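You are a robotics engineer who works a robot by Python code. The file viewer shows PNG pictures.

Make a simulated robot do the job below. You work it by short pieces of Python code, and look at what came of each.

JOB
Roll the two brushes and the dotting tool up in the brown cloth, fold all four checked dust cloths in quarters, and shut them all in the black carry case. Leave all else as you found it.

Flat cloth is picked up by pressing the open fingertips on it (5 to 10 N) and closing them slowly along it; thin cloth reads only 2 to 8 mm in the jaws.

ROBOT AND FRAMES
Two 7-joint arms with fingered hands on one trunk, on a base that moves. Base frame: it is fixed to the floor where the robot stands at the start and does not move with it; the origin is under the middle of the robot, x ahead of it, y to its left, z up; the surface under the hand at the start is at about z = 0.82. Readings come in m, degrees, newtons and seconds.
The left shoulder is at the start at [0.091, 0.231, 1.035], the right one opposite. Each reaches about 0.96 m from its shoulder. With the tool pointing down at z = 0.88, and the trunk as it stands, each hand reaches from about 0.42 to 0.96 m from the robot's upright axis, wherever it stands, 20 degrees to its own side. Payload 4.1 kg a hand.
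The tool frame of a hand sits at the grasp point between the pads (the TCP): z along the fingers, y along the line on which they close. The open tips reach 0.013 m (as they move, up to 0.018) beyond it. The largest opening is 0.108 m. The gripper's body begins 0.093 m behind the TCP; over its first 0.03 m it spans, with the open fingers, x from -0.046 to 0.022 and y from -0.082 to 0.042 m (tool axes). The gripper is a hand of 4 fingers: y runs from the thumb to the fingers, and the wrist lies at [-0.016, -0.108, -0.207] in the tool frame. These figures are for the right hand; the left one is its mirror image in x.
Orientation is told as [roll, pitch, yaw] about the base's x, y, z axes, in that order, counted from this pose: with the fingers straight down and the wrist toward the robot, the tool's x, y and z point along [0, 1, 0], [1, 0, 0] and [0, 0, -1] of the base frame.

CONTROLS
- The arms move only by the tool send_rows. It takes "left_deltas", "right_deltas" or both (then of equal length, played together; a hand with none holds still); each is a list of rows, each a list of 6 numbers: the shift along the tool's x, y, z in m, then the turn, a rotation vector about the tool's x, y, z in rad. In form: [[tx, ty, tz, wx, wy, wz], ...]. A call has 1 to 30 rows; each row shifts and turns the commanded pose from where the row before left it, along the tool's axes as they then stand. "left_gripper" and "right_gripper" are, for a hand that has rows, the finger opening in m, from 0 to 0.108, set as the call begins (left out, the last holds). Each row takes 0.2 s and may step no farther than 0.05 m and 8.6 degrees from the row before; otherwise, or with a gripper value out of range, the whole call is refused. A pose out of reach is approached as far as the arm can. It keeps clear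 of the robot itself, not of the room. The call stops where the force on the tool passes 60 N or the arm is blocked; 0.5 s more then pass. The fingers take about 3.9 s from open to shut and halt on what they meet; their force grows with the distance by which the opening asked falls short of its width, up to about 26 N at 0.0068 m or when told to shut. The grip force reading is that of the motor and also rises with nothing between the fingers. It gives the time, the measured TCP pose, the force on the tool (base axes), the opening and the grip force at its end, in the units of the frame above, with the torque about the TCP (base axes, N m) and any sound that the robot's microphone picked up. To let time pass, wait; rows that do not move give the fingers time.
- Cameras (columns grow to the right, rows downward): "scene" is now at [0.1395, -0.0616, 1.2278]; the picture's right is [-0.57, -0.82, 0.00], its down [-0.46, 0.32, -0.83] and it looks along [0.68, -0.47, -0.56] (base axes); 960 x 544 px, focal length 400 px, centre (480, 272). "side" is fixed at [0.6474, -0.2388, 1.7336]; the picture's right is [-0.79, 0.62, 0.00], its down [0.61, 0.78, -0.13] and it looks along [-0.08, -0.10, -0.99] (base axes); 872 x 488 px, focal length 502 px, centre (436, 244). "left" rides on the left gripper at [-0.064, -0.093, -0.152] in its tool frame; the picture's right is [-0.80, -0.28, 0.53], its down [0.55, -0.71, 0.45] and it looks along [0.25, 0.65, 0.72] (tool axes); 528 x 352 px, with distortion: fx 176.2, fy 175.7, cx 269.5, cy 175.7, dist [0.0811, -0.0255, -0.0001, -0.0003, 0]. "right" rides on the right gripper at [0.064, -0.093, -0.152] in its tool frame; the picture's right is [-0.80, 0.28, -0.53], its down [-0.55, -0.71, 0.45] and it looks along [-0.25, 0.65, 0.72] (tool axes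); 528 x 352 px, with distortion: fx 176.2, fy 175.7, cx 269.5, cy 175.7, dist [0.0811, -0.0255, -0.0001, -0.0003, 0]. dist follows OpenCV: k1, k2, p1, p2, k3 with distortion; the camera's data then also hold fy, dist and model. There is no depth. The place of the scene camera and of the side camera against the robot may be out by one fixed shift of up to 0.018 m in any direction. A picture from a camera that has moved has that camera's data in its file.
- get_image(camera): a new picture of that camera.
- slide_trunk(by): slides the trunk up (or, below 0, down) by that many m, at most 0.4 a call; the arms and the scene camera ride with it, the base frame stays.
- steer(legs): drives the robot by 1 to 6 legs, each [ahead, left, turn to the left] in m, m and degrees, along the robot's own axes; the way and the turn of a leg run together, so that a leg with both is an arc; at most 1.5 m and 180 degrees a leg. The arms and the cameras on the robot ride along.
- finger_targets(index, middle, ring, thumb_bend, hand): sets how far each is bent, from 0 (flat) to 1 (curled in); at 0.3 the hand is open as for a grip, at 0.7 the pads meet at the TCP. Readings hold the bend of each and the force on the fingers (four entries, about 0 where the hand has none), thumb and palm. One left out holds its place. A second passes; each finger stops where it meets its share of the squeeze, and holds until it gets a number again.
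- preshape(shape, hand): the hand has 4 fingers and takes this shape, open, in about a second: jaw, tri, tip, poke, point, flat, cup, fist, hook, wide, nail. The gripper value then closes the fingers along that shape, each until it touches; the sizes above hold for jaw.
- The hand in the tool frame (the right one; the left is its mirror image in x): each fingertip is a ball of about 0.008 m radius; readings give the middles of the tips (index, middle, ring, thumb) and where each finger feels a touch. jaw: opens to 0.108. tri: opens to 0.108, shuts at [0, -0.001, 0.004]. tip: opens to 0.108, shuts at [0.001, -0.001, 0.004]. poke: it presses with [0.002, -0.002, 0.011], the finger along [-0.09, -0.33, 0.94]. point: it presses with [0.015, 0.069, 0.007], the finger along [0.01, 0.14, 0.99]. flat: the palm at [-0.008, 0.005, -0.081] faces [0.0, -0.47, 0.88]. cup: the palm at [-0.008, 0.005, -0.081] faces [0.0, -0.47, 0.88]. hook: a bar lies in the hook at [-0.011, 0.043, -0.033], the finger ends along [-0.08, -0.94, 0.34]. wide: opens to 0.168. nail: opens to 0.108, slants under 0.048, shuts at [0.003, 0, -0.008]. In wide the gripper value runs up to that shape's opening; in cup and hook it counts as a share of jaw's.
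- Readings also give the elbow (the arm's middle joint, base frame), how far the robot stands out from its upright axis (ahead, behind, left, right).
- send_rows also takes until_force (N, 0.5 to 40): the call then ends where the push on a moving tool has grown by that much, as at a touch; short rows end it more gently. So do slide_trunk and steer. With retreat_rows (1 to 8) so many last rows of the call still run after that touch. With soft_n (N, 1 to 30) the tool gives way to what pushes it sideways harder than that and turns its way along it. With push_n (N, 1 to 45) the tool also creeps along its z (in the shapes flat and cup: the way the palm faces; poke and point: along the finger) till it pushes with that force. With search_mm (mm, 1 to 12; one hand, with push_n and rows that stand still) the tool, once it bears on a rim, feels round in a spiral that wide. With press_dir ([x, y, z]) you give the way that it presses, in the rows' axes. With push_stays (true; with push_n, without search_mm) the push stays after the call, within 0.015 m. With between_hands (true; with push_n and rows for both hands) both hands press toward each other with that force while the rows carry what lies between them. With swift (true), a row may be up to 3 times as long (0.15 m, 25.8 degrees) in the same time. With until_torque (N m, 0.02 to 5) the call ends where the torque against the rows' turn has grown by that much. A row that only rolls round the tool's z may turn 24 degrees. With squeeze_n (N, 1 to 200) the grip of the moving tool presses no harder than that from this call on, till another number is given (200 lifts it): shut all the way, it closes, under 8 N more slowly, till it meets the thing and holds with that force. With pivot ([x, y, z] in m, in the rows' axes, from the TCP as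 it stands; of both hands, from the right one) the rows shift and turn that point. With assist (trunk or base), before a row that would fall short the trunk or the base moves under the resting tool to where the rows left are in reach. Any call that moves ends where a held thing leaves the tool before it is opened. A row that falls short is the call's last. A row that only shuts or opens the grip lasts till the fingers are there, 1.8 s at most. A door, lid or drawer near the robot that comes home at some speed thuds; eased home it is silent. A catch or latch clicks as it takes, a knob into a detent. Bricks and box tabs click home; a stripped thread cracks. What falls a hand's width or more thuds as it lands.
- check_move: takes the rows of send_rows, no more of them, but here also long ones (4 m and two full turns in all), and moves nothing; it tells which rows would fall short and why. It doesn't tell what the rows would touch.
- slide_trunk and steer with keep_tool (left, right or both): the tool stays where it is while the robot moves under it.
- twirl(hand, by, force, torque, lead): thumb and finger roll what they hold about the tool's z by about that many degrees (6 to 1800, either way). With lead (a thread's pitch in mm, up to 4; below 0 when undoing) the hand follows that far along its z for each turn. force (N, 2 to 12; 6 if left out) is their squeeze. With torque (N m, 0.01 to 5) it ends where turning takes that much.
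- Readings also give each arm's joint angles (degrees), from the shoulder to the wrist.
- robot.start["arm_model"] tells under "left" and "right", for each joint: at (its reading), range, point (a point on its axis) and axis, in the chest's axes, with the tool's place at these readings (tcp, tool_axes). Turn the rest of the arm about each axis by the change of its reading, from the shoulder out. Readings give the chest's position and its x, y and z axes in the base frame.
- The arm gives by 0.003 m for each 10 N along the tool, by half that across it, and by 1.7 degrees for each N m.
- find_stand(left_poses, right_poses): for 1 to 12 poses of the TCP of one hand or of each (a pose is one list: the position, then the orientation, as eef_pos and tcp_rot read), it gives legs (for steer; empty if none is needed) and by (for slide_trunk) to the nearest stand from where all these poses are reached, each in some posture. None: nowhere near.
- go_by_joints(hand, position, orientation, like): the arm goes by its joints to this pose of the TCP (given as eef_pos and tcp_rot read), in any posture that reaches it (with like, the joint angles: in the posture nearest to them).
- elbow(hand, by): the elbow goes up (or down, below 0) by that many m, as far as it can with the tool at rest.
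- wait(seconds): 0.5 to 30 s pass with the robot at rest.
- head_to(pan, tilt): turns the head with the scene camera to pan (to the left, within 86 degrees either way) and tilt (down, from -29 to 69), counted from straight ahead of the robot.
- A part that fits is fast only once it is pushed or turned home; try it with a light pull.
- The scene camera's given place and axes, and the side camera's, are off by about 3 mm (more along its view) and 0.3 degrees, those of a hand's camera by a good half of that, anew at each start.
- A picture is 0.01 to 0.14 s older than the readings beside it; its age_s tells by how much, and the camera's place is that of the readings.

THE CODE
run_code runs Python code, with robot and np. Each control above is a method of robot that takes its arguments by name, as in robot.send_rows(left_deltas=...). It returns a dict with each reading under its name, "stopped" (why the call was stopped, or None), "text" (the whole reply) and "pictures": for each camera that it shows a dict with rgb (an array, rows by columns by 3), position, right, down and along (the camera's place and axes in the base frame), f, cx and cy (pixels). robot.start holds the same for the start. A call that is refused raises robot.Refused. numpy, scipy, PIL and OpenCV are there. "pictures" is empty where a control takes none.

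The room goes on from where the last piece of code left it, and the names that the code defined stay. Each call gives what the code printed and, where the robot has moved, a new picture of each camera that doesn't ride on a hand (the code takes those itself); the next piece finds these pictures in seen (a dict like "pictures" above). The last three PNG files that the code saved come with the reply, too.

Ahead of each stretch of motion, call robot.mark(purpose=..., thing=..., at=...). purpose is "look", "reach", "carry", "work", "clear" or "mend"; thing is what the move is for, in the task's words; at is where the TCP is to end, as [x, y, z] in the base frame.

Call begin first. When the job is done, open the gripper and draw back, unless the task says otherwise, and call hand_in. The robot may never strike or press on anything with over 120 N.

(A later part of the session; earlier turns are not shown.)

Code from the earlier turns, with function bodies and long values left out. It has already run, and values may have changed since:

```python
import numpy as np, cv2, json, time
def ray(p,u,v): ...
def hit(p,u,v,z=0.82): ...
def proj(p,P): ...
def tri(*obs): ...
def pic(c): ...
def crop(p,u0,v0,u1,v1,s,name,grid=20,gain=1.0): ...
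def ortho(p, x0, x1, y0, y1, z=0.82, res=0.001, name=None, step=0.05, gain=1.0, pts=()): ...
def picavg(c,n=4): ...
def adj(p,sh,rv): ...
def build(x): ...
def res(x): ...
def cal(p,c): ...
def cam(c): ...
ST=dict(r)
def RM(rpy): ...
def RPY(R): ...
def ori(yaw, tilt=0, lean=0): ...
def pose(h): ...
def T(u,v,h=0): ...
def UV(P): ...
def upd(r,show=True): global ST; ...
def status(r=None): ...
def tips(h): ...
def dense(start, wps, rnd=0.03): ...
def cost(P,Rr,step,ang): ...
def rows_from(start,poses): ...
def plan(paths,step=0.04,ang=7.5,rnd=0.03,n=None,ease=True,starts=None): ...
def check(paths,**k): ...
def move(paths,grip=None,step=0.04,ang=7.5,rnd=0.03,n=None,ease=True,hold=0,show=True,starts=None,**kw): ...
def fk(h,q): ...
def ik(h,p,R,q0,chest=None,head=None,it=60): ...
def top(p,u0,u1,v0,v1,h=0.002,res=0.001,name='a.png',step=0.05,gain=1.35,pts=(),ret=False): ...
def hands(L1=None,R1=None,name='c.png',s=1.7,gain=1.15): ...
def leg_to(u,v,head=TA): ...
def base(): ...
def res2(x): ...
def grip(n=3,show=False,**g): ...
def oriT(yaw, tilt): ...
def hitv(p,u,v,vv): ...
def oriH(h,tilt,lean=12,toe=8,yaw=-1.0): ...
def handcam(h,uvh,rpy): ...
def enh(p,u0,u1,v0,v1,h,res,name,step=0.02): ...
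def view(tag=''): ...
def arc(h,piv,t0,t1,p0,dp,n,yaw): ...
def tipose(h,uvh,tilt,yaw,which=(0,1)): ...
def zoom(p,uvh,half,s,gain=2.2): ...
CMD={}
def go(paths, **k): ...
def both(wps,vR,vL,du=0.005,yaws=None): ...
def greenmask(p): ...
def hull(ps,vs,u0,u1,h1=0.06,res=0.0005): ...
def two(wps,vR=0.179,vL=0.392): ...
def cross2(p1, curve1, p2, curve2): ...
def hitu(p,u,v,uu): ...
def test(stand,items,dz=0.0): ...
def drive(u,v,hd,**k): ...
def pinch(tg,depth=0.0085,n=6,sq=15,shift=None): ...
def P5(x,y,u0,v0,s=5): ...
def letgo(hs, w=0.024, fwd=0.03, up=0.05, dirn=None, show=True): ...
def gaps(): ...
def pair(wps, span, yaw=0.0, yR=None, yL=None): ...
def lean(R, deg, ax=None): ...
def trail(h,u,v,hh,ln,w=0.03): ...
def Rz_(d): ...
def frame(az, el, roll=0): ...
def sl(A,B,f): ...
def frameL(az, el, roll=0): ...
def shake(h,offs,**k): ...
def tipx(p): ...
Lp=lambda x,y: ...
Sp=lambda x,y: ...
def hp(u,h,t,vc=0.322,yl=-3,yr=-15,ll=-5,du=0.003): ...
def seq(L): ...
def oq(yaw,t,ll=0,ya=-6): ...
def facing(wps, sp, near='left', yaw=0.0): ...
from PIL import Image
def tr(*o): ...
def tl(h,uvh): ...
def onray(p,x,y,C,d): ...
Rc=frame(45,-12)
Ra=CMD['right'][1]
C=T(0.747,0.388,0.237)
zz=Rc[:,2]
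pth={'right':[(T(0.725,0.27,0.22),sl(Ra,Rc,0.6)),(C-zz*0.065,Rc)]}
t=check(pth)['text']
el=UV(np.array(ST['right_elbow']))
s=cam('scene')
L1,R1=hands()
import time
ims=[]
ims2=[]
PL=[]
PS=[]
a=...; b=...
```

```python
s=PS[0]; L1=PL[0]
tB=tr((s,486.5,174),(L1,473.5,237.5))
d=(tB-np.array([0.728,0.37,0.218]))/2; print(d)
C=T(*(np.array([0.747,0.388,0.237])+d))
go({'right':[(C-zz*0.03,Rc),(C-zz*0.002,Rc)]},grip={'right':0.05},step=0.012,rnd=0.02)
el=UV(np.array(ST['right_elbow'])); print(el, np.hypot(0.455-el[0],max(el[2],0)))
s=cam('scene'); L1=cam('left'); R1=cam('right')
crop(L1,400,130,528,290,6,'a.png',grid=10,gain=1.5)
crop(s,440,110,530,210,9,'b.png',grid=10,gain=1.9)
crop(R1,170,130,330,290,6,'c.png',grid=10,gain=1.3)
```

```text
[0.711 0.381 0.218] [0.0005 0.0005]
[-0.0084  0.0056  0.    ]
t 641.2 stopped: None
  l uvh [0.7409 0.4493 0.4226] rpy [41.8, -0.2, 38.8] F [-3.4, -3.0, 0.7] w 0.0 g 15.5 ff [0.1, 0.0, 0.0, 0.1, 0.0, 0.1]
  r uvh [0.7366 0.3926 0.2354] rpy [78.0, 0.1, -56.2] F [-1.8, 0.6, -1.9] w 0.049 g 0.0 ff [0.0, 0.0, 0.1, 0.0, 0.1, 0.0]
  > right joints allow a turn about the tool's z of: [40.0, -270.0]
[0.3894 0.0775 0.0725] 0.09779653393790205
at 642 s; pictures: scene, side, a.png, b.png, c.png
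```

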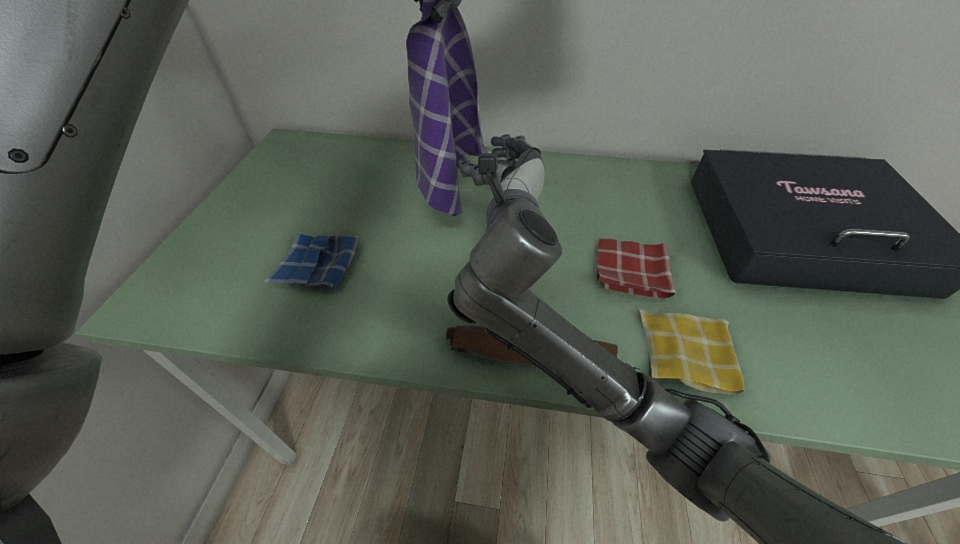

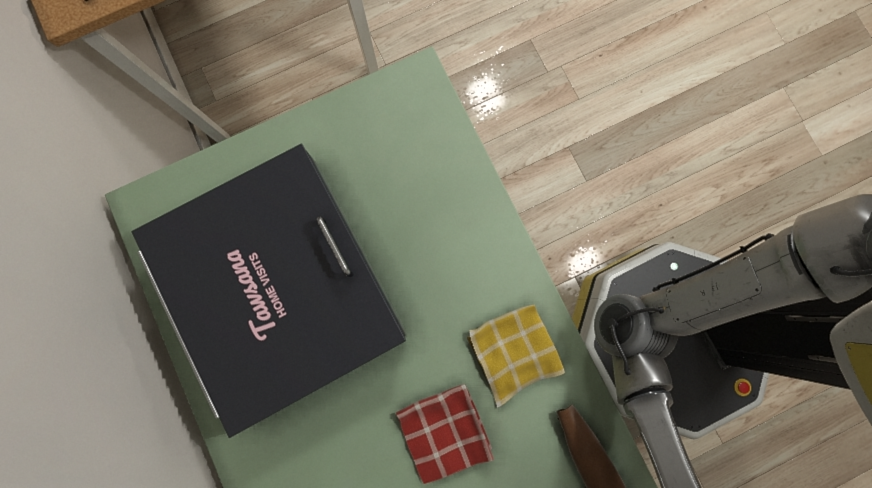

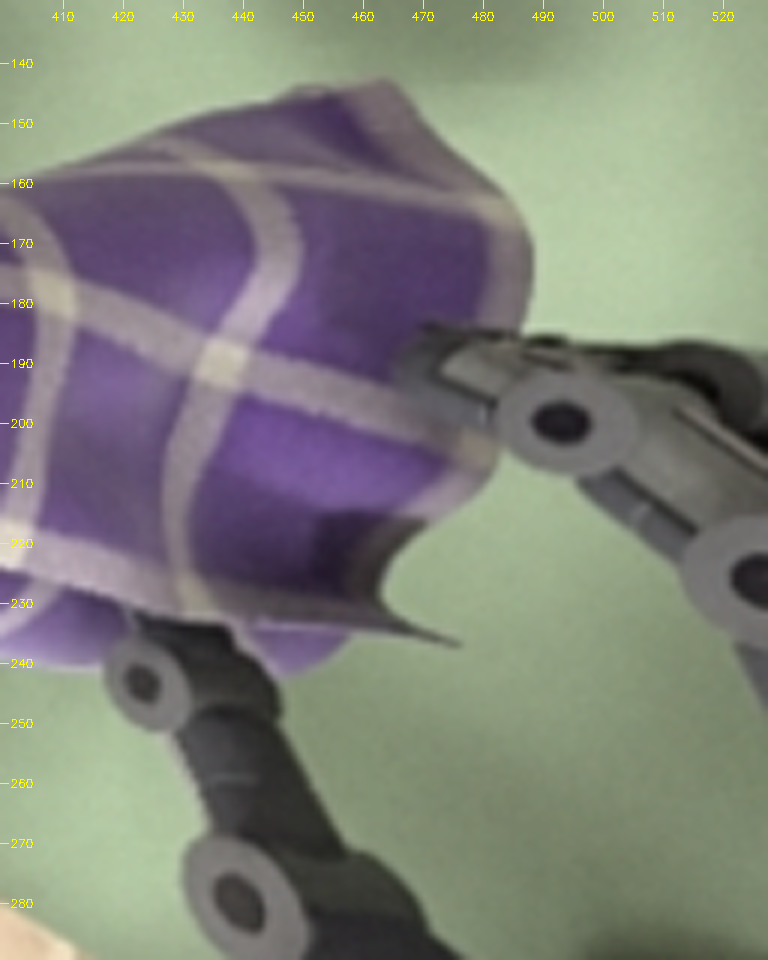

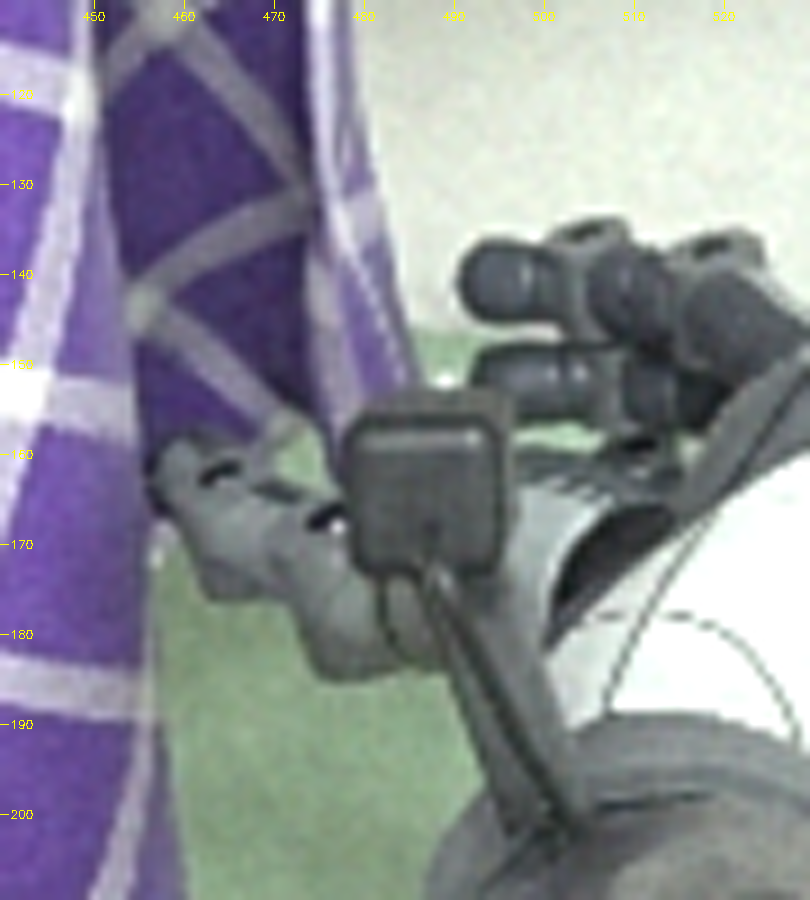

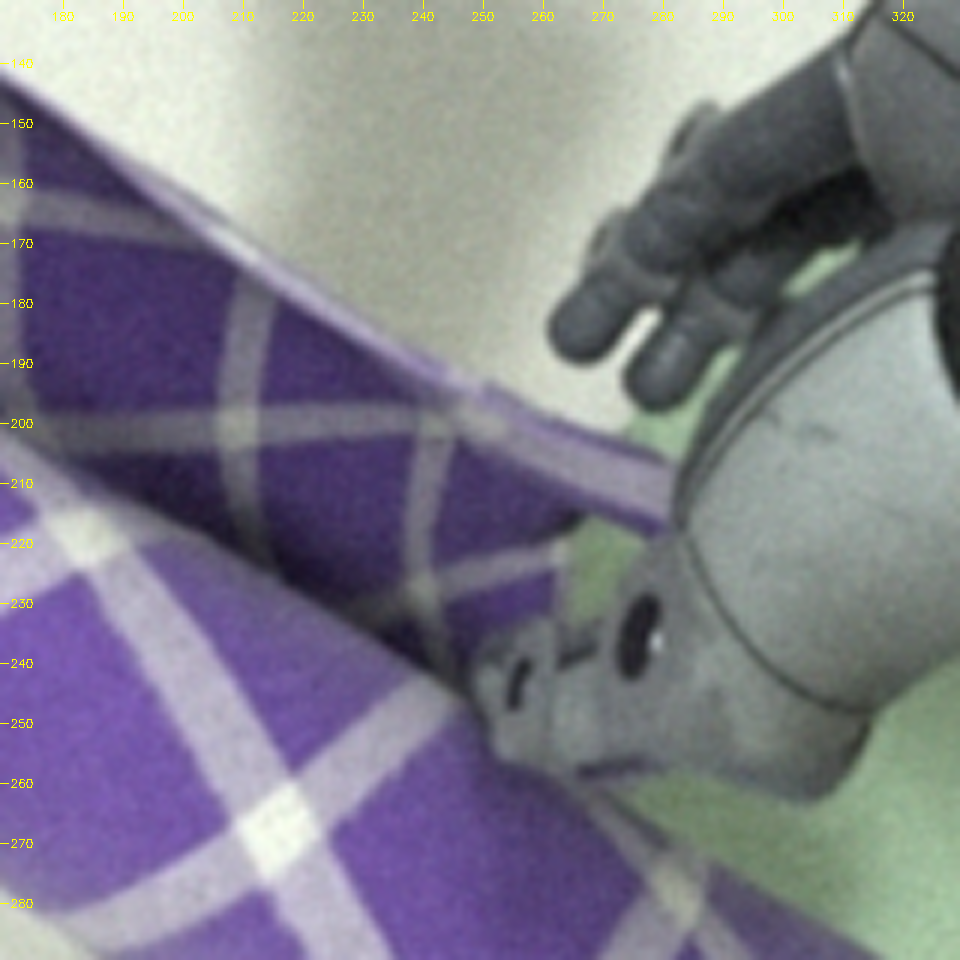

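```python
a=tr((L1,431,229.5),(R1,250,200)); qa=tl('right',a)
X=tr((L1,436.5,190.5),(s,474,131)); tl('right',X)
low=onray(L1,479,204,X,0.0445); [tl('right',q) for q in low]
tip=onray(L1,476.5,237,a,0.049); [tl('right',q) for q in tip]
robot.mark(purpose='reach',thing='purple checked dust cloth',at=list(C))
grip(n=10,right=0.0,squeeze_n=15); gaps()
s=cam('scene'); L1=cam('left'); R1=cam('right')
crop(L1,400,130,528,290,6,'a.png',grid=10,gain=1.5)
crop(R1,170,130,330,290,6,'c.png',grid=10,gain=1.3)
```

```text
[0.721 0.393 0.265] [0.0022 0.0022]
    tool [ 0.026 -0.011 -0.016]
[0.762 0.403 0.255] [0.0042 0.0042]
    tool [0.024 0.011 0.021]
    tool [ 0.033  0.036 -0.015]
    tool [-0.016  0.017  0.003]
    tool [ 0.048  0.026 -0.04 ]
    tool [-0.022 -0.008 -0.022]
gaps {'left': (0.0092, 15.3), 'right': (0.0103, 14.9)}
at 648 s; pictures: scene, side, a.png, c.png
```

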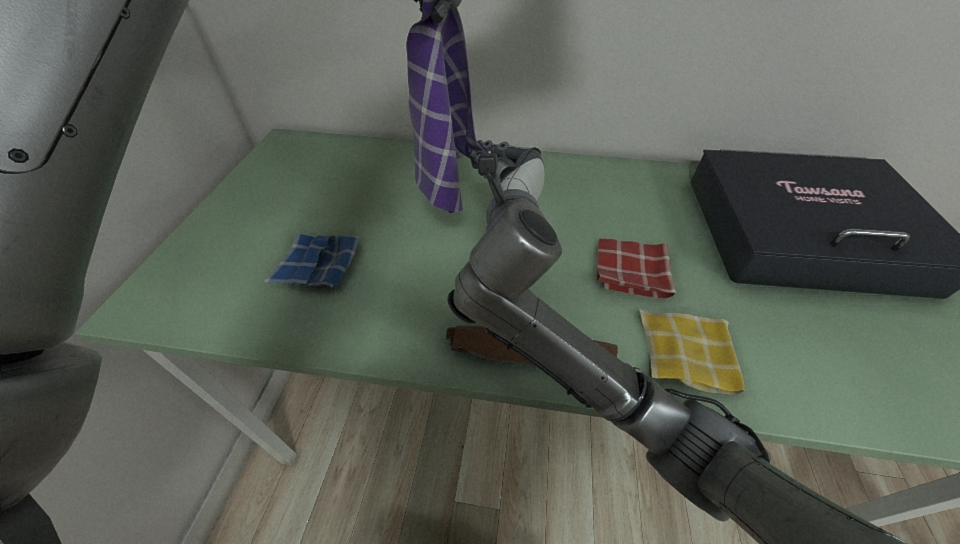

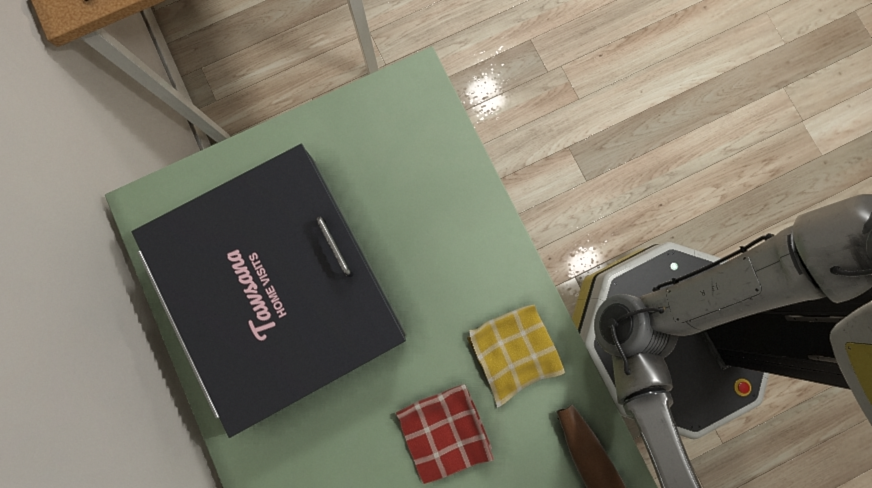

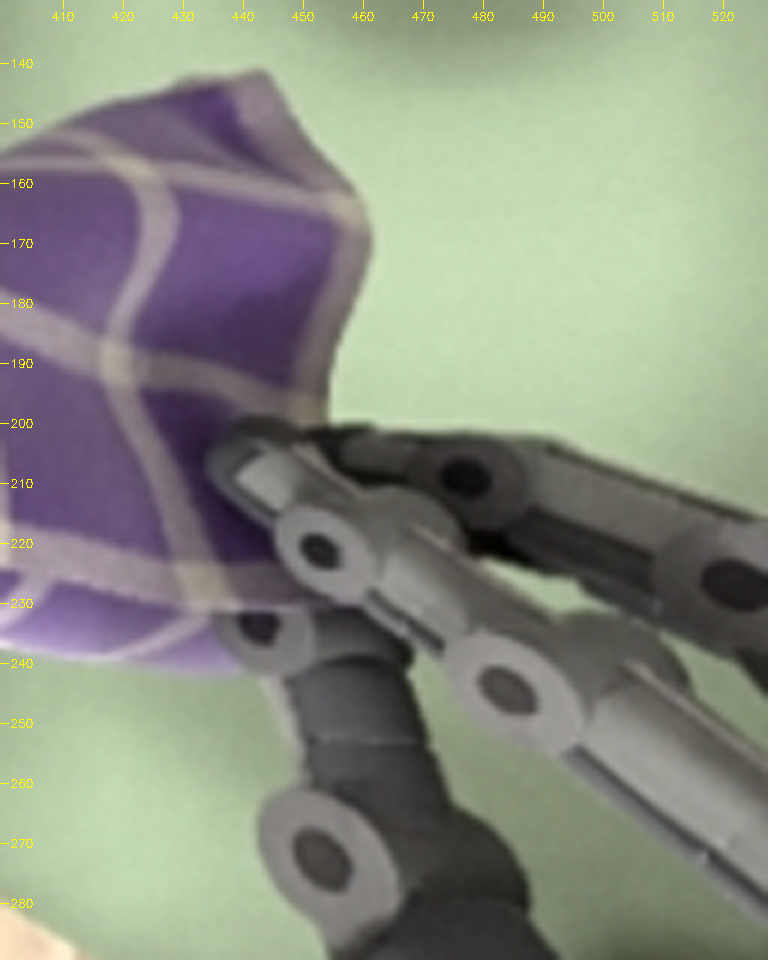

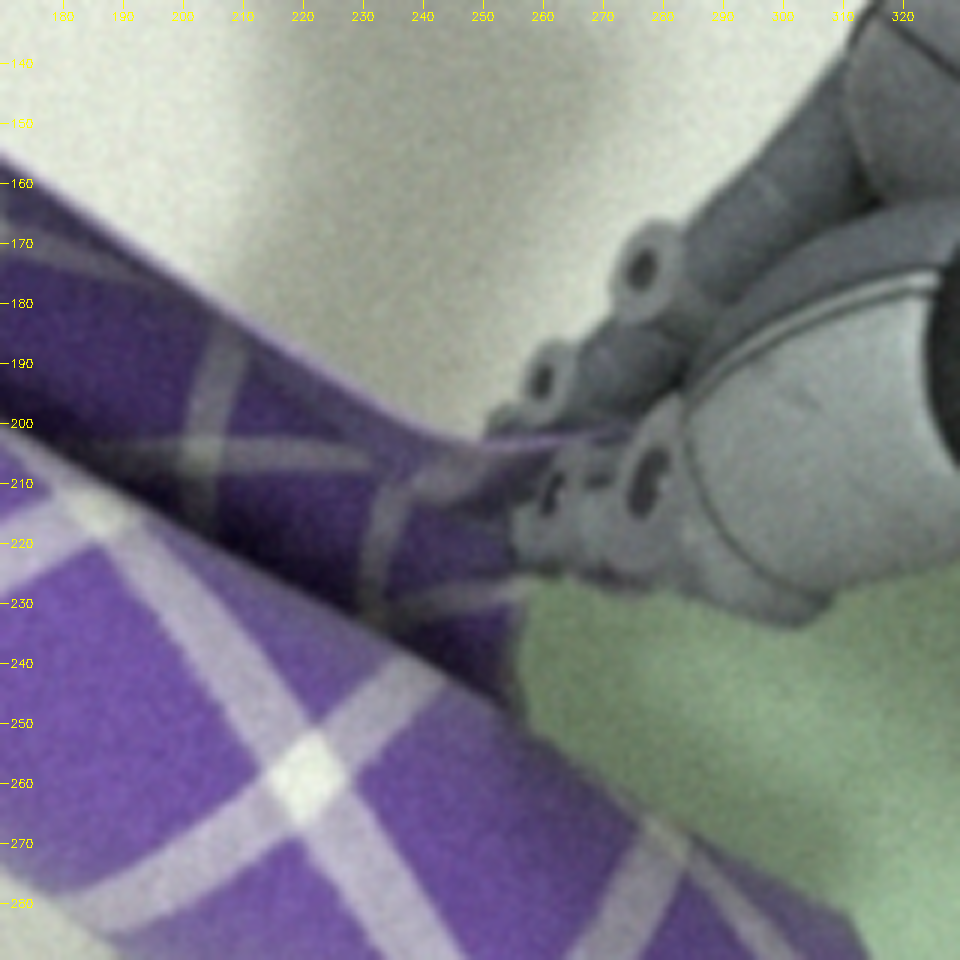

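```python
sp=0.217
E=hp(0.79,0.335,-5,vc=0.35)
La=CMD['left'][1]; Ra=CMD['right'][1]
pth={'right':[(T(0.74,0.325,0.28),sl(Ra,E['right'][1],0.3)),(T(0.762,0.268,0.32),sl(Ra,E['right'][1],0.65)),E['right']],
     'left':[(T(0.755,0.455,0.425),sl(La,E['left'][1],0.33)),(T(0.775,0.46,0.39),sl(La,E['left'][1],0.66)),E['left']]}
for a,b in zip(pth['left'],pth['right']): print(np.linalg.norm(a[0]-b[0]).round(3))
t=check(pth)['text']; print(t[:200].split('\n')[0])
if 'every row' in t:
    robot.mark(purpose='work',thing='purple checked dust cloth',at=list(E['right'][0]))
    go(pth,step=0.02,ang=6,rnd=0.06); gaps()
print(UV(np.array(ST['right_elbow'])))
s=cam('scene'); L1,R1=hands()
x,y=[int(a) for a in proj(s,T(0.79,0.35,0.2))]
crop(s,x-120,max(0,y-130),x+120,y+90,4,'a.png',gain=1.7)
```

```text
0.195
0.205
0.217
12 rows: every row is in reach
left fingertips at the last pose, as now bent (base frame): [[0.867, 0.281, 1.154], [0.873, 0.301, 1.152], [0.875, 0.319, 1.154], [0.86, 0.293, 1.152]]
right fingertips at the last pose, as now bent (base frame): [[0.829, 0.09, 1.153], [0.821, 0.07, 1.152], [0.81, 0.057, 1.155], [0.816, 0.085, 1.152]]
every row is in reach
t 651.2 stopped: None
  l uvh [0.7891 0.4589 0.338 ] rpy [-4.2, -5.1, -14.2] F [-1.5, -4.5, -0.8] w 0.0 g 14.6 ff [0.0, 0.0, 0.0, 0.0, 0.0, 0.0]
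  r uvh [0.7899 0.2428 0.3336] rpy [1.3, -4.8, -26.6] F [-1.3, 5.3, -1.8] w 0.0 g 15.4 ff [0.1, 0.1, 0.0, 0.0, 0.0, 0.0]
  > left joints allow a turn about the tool's z of: [140.0, -60.0]
  > right joints allow a turn about the tool's z of: [100.0, -150.0]
gaps {'left': (0.0092, 14.6), 'right': (0.0092, 15.4)}
[ 0.5354 -0.0247  0.3765]
at 652 s; pictures: scene, side, c.png, a.png
```

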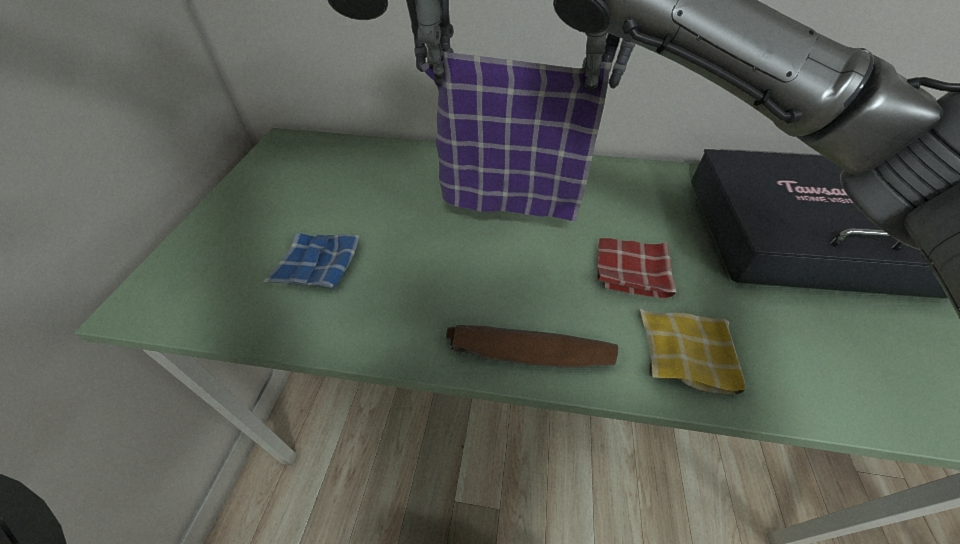

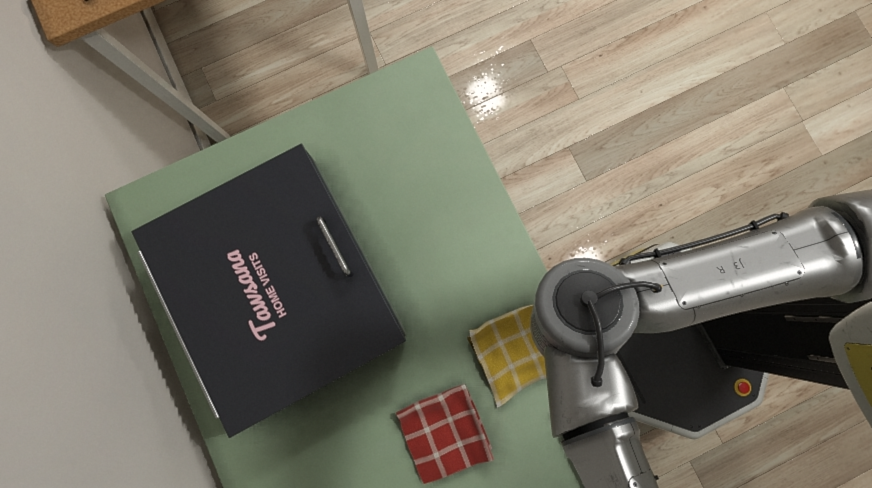

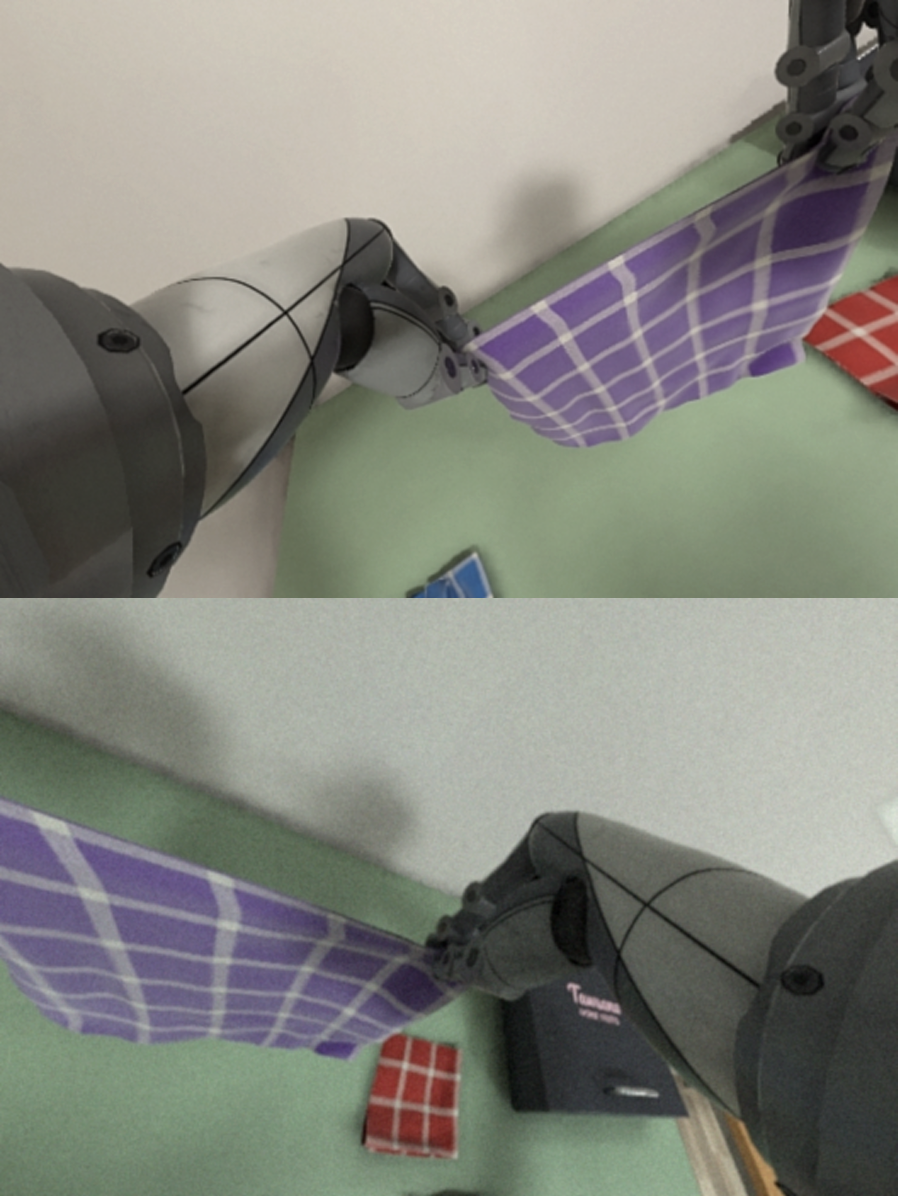

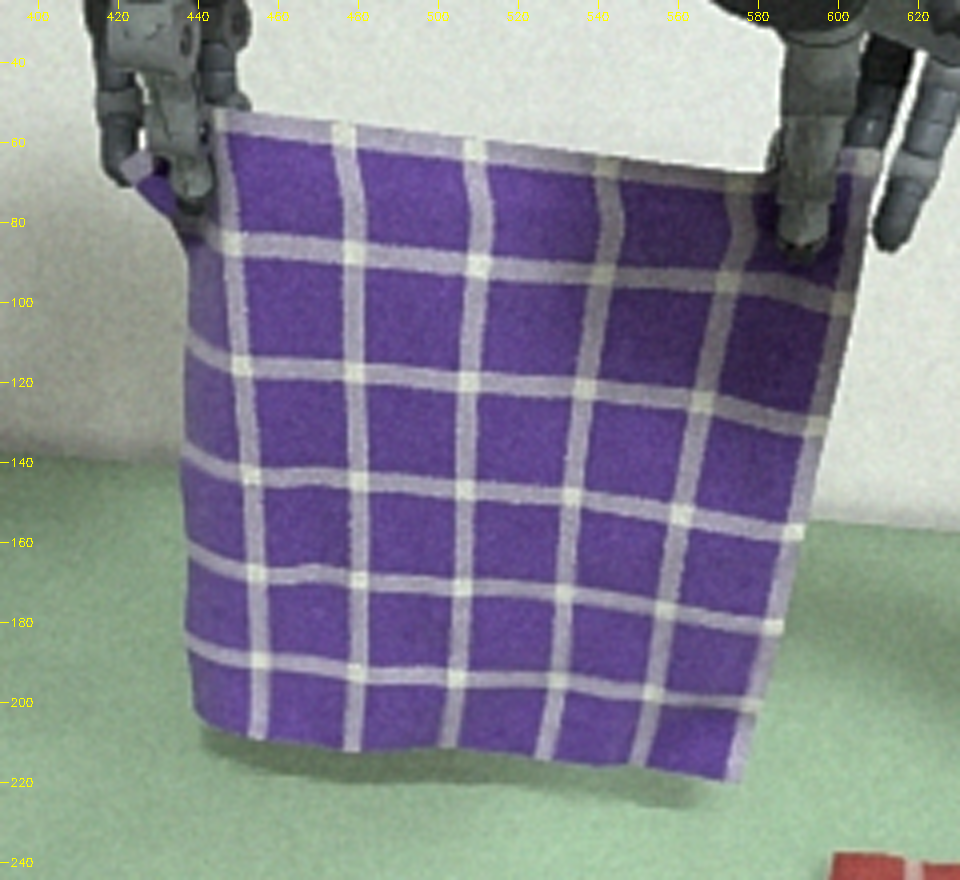

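```python
sp=0.212
kw=dict(vc=0.35,ll=10,yl=-10,yr=-8)
pth=seq([hp(0.828,0.295,-6,**kw)])
t=check(pth)['text']; print(t[:300].split('\n')[0])
if 'every row' in t: go(pth,step=0.012,ang=4); gaps()
s=cam('scene'); L1,R1=hands()
x,y=[int(a) for a in proj(s,T(0.82,0.35,0.17))]
crop(s,x-120,max(0,y-130),x+120,y+90,4,'a.png',gain=1.7)
```

```text
4 rows: every row is in reach
left fingertips at the last pose, as now bent (base frame): [[0.904, 0.272, 1.11], [0.911, 0.291, 1.114], [0.915, 0.307, 1.121], [0.898, 0.284, 1.111]]
right fingertips at the last pose, as now bent (base frame): [[0.866, 0.086, 1.112], [0.86, 0.064, 1.111], [0.851, 0.049, 1.114], [0.855, 0.078, 1.111]]
every row is in reach
t 655.0 stopped: None
  l uvh [0.828  0.4555 0.2987] rpy [11.2, -6.0, -21.2] F [-1.5, -1.4, -0.5] w 0.0 g 14.6 ff [0.0, 0.0, 0.1, 0.0, 0.1, 0.0]
  r uvh [0.828  0.2447 0.2934] rpy [0.8, -5.8, -19.6] F [-1.8, 2.1, -0.3] w 0.0 g 15.1 ff [0.0, 0.0, 0.0, 0.1, 0.0, 0.1]
  > left joints allow a turn about the tool's z of: [110.0, -40.0]
  > right joints allow a turn about the tool's z of: [30.0, -130.0]
gaps {'left': (0.0086, 14.6), 'right': (0.0095, 15.1)}
at 656 s; pictures: scene, side, c.png, a.png
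```

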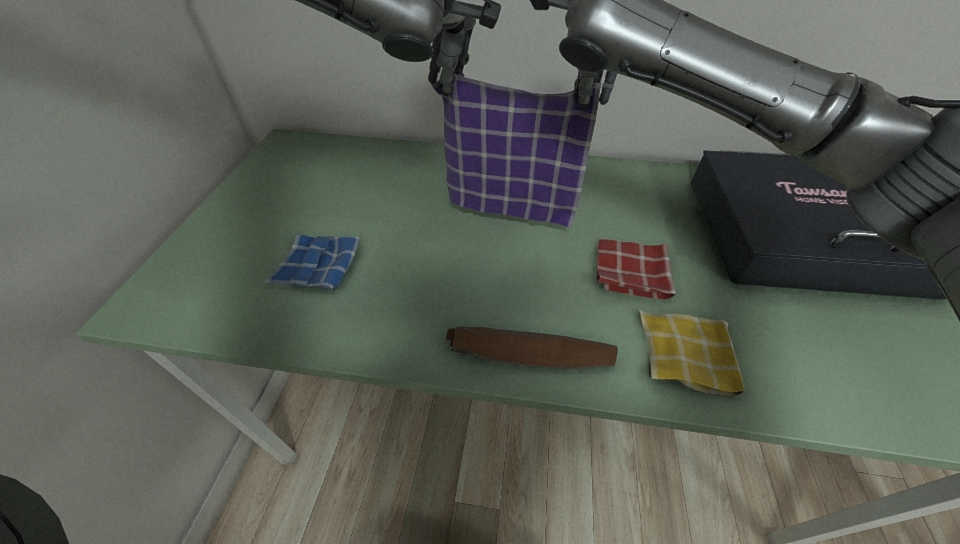

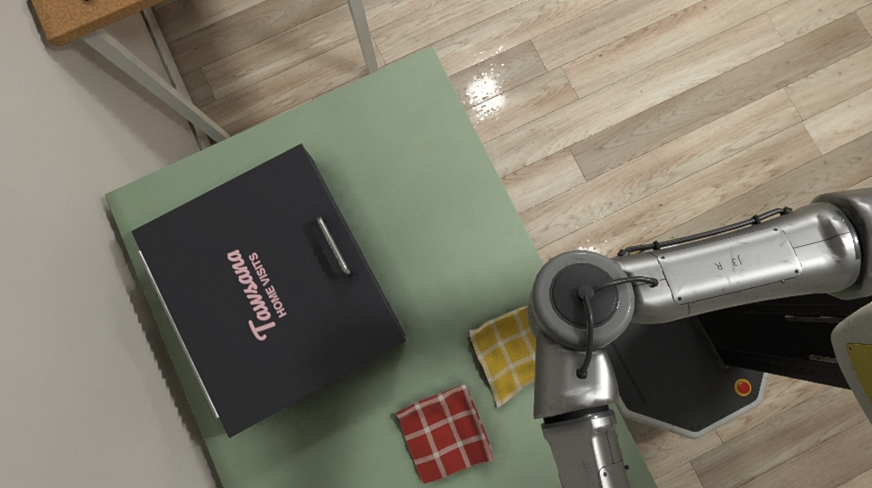

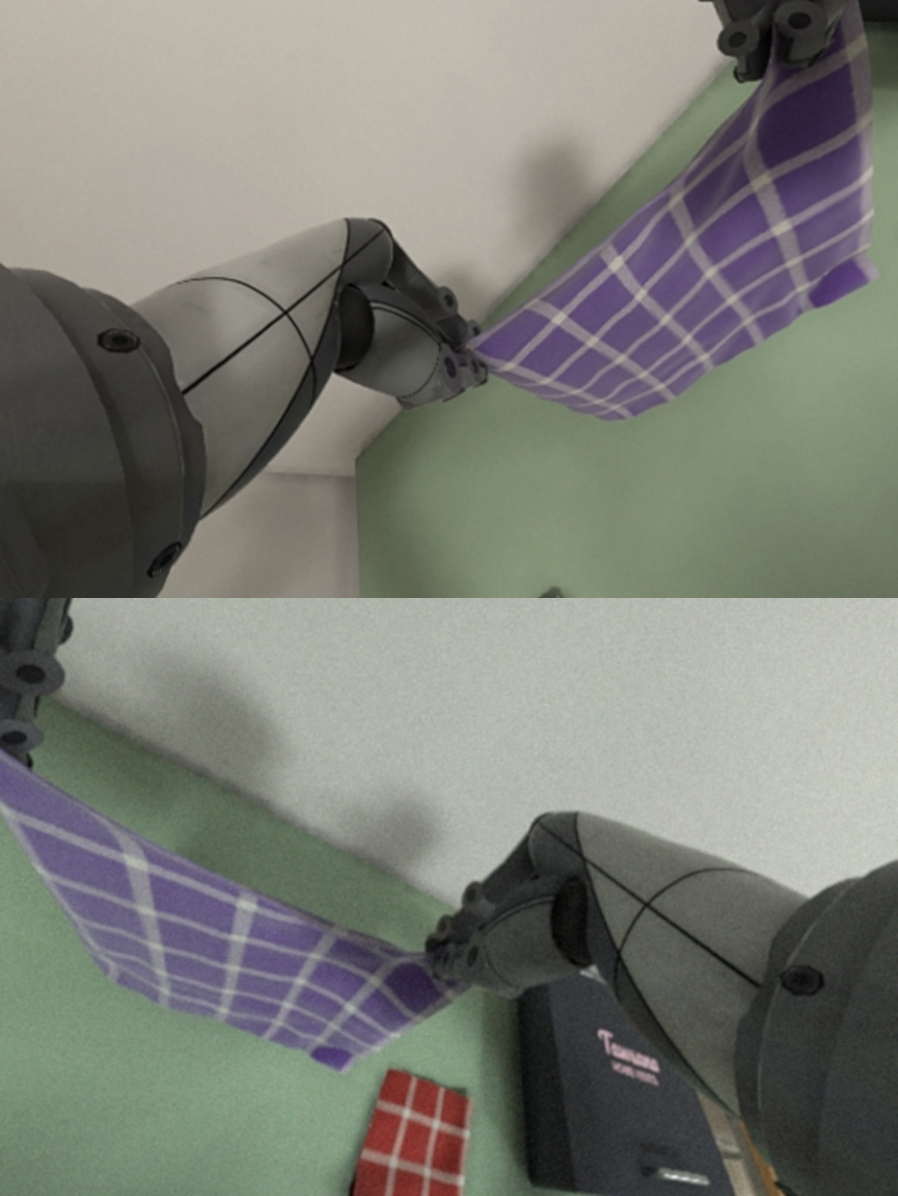

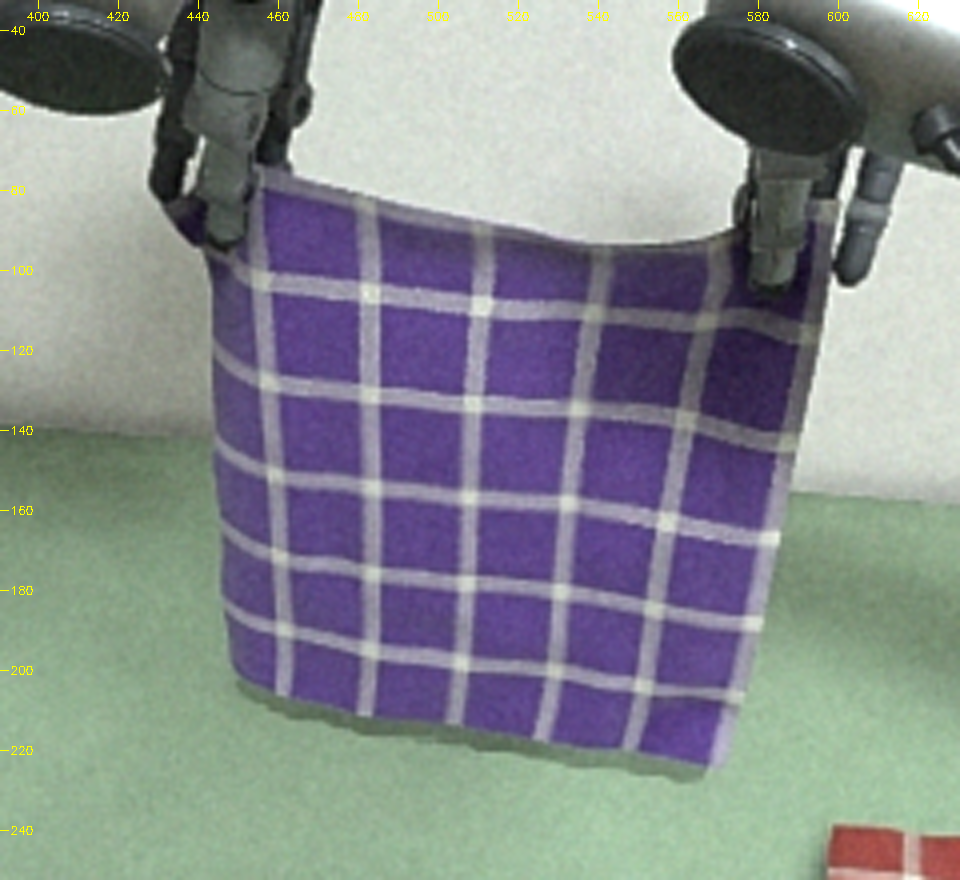

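```python
sp=0.2145
kw=dict(vc=0.35,ll=-3,yl=20,yr=-6)
pth=seq([hp(0.832,0.28,-6,**kw)])
t=check(pth)['text']; print(t[:300].split('\n')[0])
if 'every row' in t: go(pth,step=0.012,ang=5); gaps()
s=cam('scene'); L1,R1=hands()
x,y=[int(a) for a in proj(s,T(0.82,0.35,0.17))]
crop(s,x-120,max(0,y-130),x+120,y+90,4,'a.png',gain=1.7)
```

```text
6 rows: every row is in reach
left fingertips at the last pose, as now bent (base frame): [[0.913, 0.274, 1.098], [0.91, 0.294, 1.096], [0.905, 0.311, 1.098], [0.902, 0.281, 1.096]]
right fingertips at the last pose, as now bent (base frame): [[0.869, 0.084, 1.097], [0.865, 0.063, 1.096], [0.855, 0.048, 1.1], [0.858, 0.076, 1.096]]
every row is in reach
t 657.7 stopped: None
  l uvh [0.832  0.4577 0.2838] rpy [-4.5, -6.0, 9.0] F [-2.6, -0.9, 1.1] w 0.0 g 15.1 ff [0.0, 0.0, 0.0, 0.0, 0.0, 0.0]
  r uvh [0.8317 0.2437 0.2787] rpy [0.8, -5.9, -17.3] F [-1.1, 2.7, 0.0] w 0.0 g 14.9 ff [0.1, 0.0, 0.1, 0.0, 0.0, 0.0]
  > left joints allow a turn about the tool's z of: [50.0, -40.0]
  > right joints allow a turn about the tool's z of: [40.0, -120.0]
gaps {'left': (0.0105, 15.1), 'right': (0.0095, 14.9)}
at 658 s; pictures: scene, side, c.png, a.png
```

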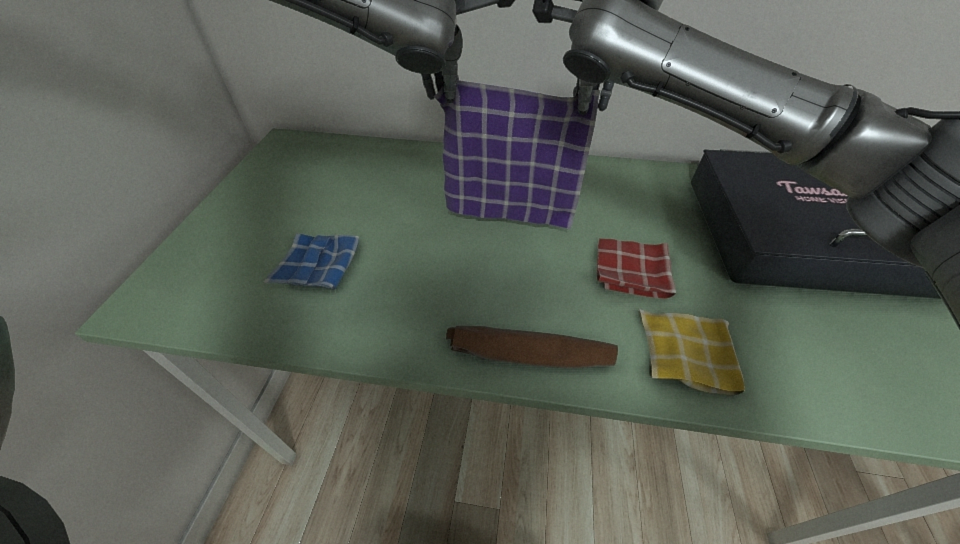

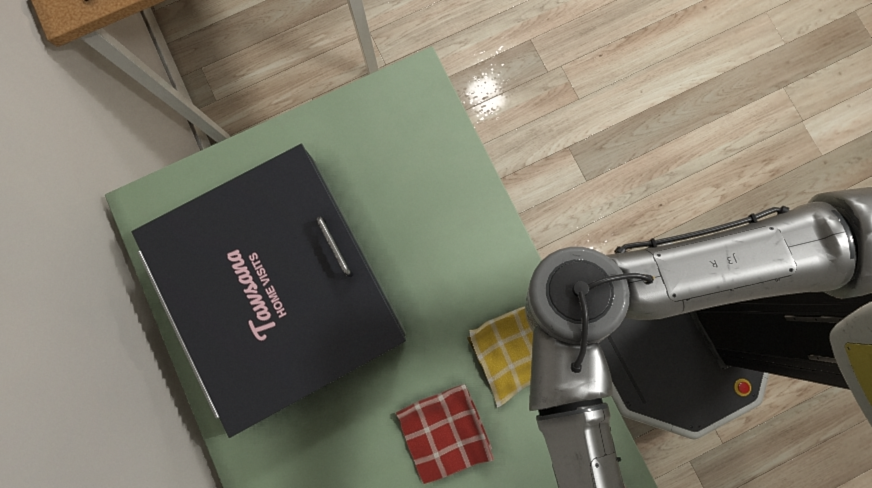

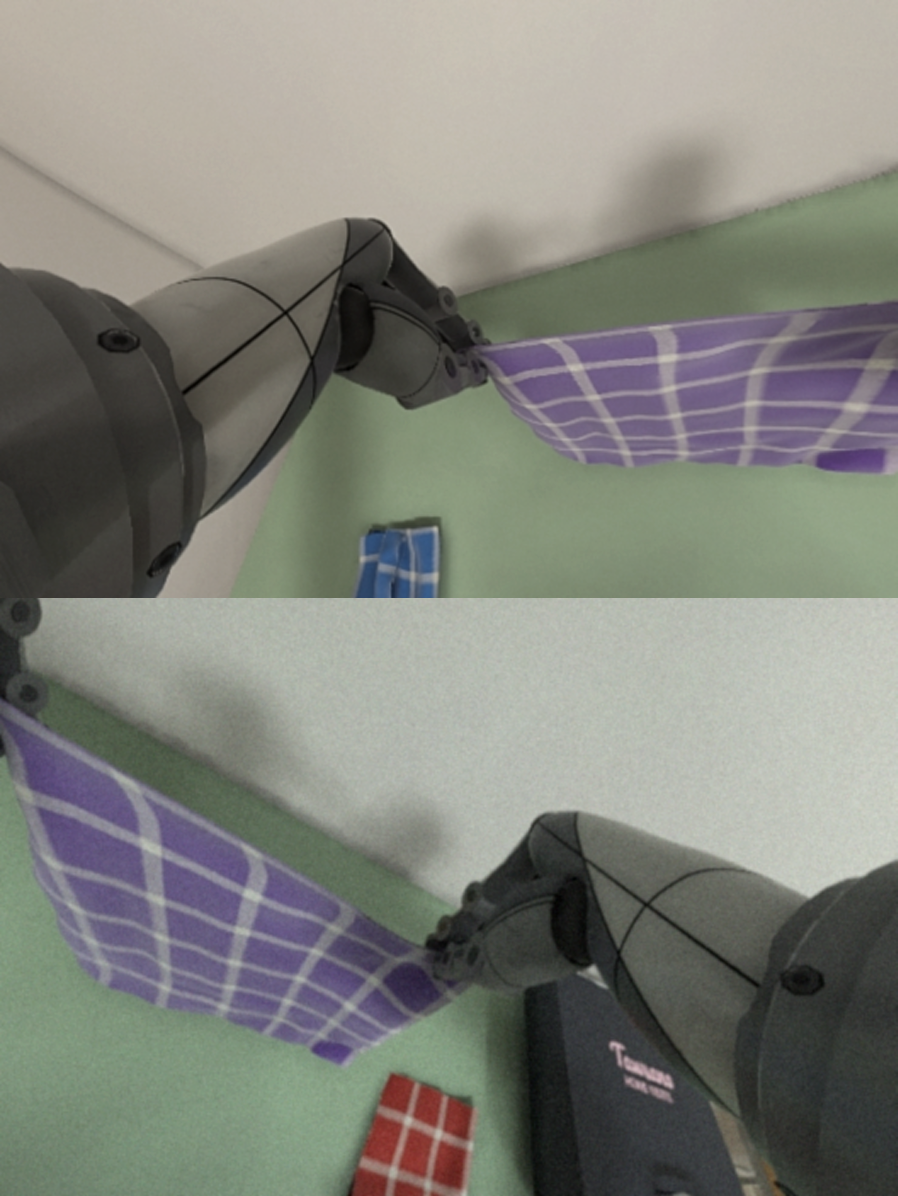

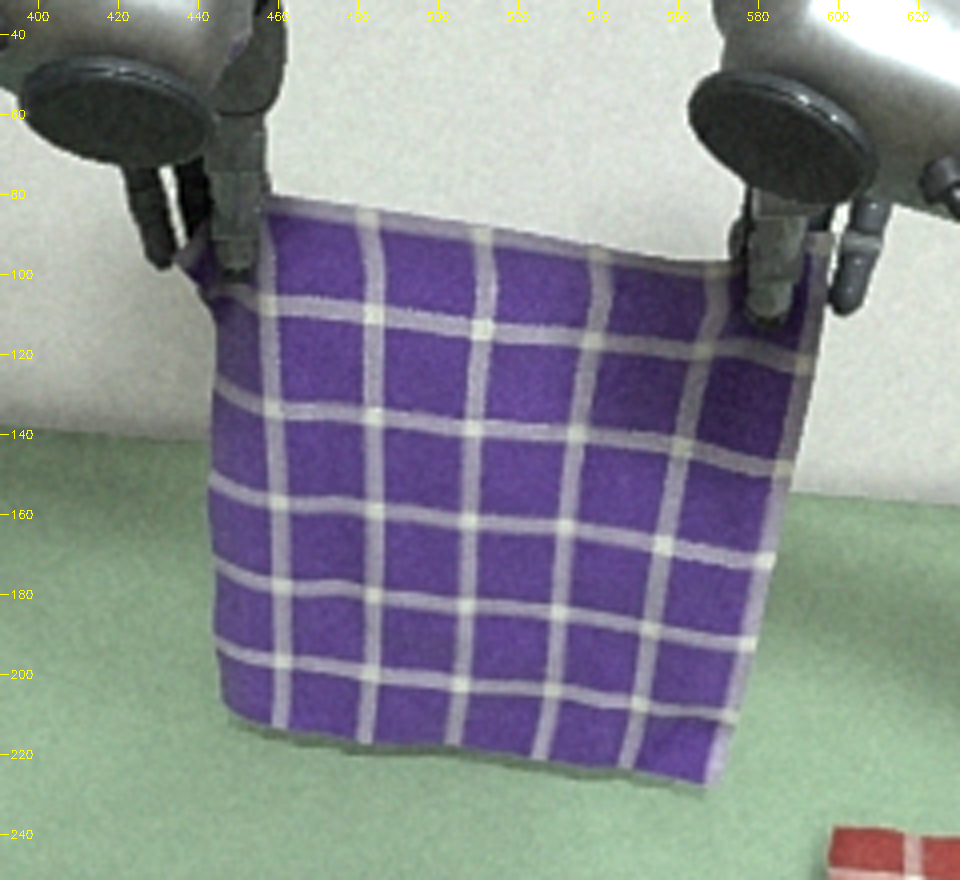

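```python
pth=seq([hp(0.835,0.262,-7,**kw),hp(0.803,0.238,-6,**kw),hp(0.762,0.212,-3,**kw),hp(0.715,0.17,0,vc=0.35,ll=-3,yl=14,yr=-8),hp(0.66,0.125,6,vc=0.35,ll=-3,yl=8,yr=-10)])
t=check(pth)['text']; print(t[:200].split('\n')[0])
robot.mark(purpose='work',thing='purple checked dust cloth',at=list(T(0.66,0.35,0.125)))
if 'every row' in t: go(pth,step=0.013,ang=5,rnd=0.03); gaps()
s=cam('scene'); L1,R1=hands()
ims=[]
for p,g in ((L1,1.6),(R1,1.3)):
    top(p,0.66,0.88,0.18,0.52,h=0.003,res=0.0004,name='a.png',step=0.02,gain=g); ims.append(np.array(Image.open('a.png')))
Image.fromarray(np.vstack(ims)).save('a.png')
```

```text
8 rows: every row is in reach
left fingertips at the last pose, as now bent (base frame): [[0.741, 0.306, 0.941], [0.742, 0.326, 0.94], [0.742, 0.344, 0.944], [0.732, 0.316, 0.942]]
right fingertips at the last pose, as now bent (base frame): [[0.701, 0.118, 0.941], [0.695, 0.097, 0.94], [0.685, 0.082, 0.945], [0.689, 0.11, 0.942]]
every row is in reach
t 662.2 stopped: None
  l uvh [0.6606 0.4572 0.1282] rpy [-2.1, 5.8, -2.8] F [0.0, -1.7, 1.2] w 0.0 g 15.3 ff [0.0, 0.1, 0.0, 0.0, 0.0, 0.0]
  r uvh [0.6597 0.2432 0.1235] rpy [-1.3, 5.9, -21.3] F [-0.1, 2.5, -0.3] w 0.0 g 15.3 ff [0.0, 0.0, 0.1, 0.0, 0.0, 0.0]
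  > left joints allow a turn about the tool's z of: [60.0, -60.0]
  > right joints allow a turn about the tool's z of: [50.0, -260.0]
gaps {'left': (0.0087, 15.3), 'right': (0.0098, 15.3)}
at 662 s; pictures: scene, side, c.png, a.png
```

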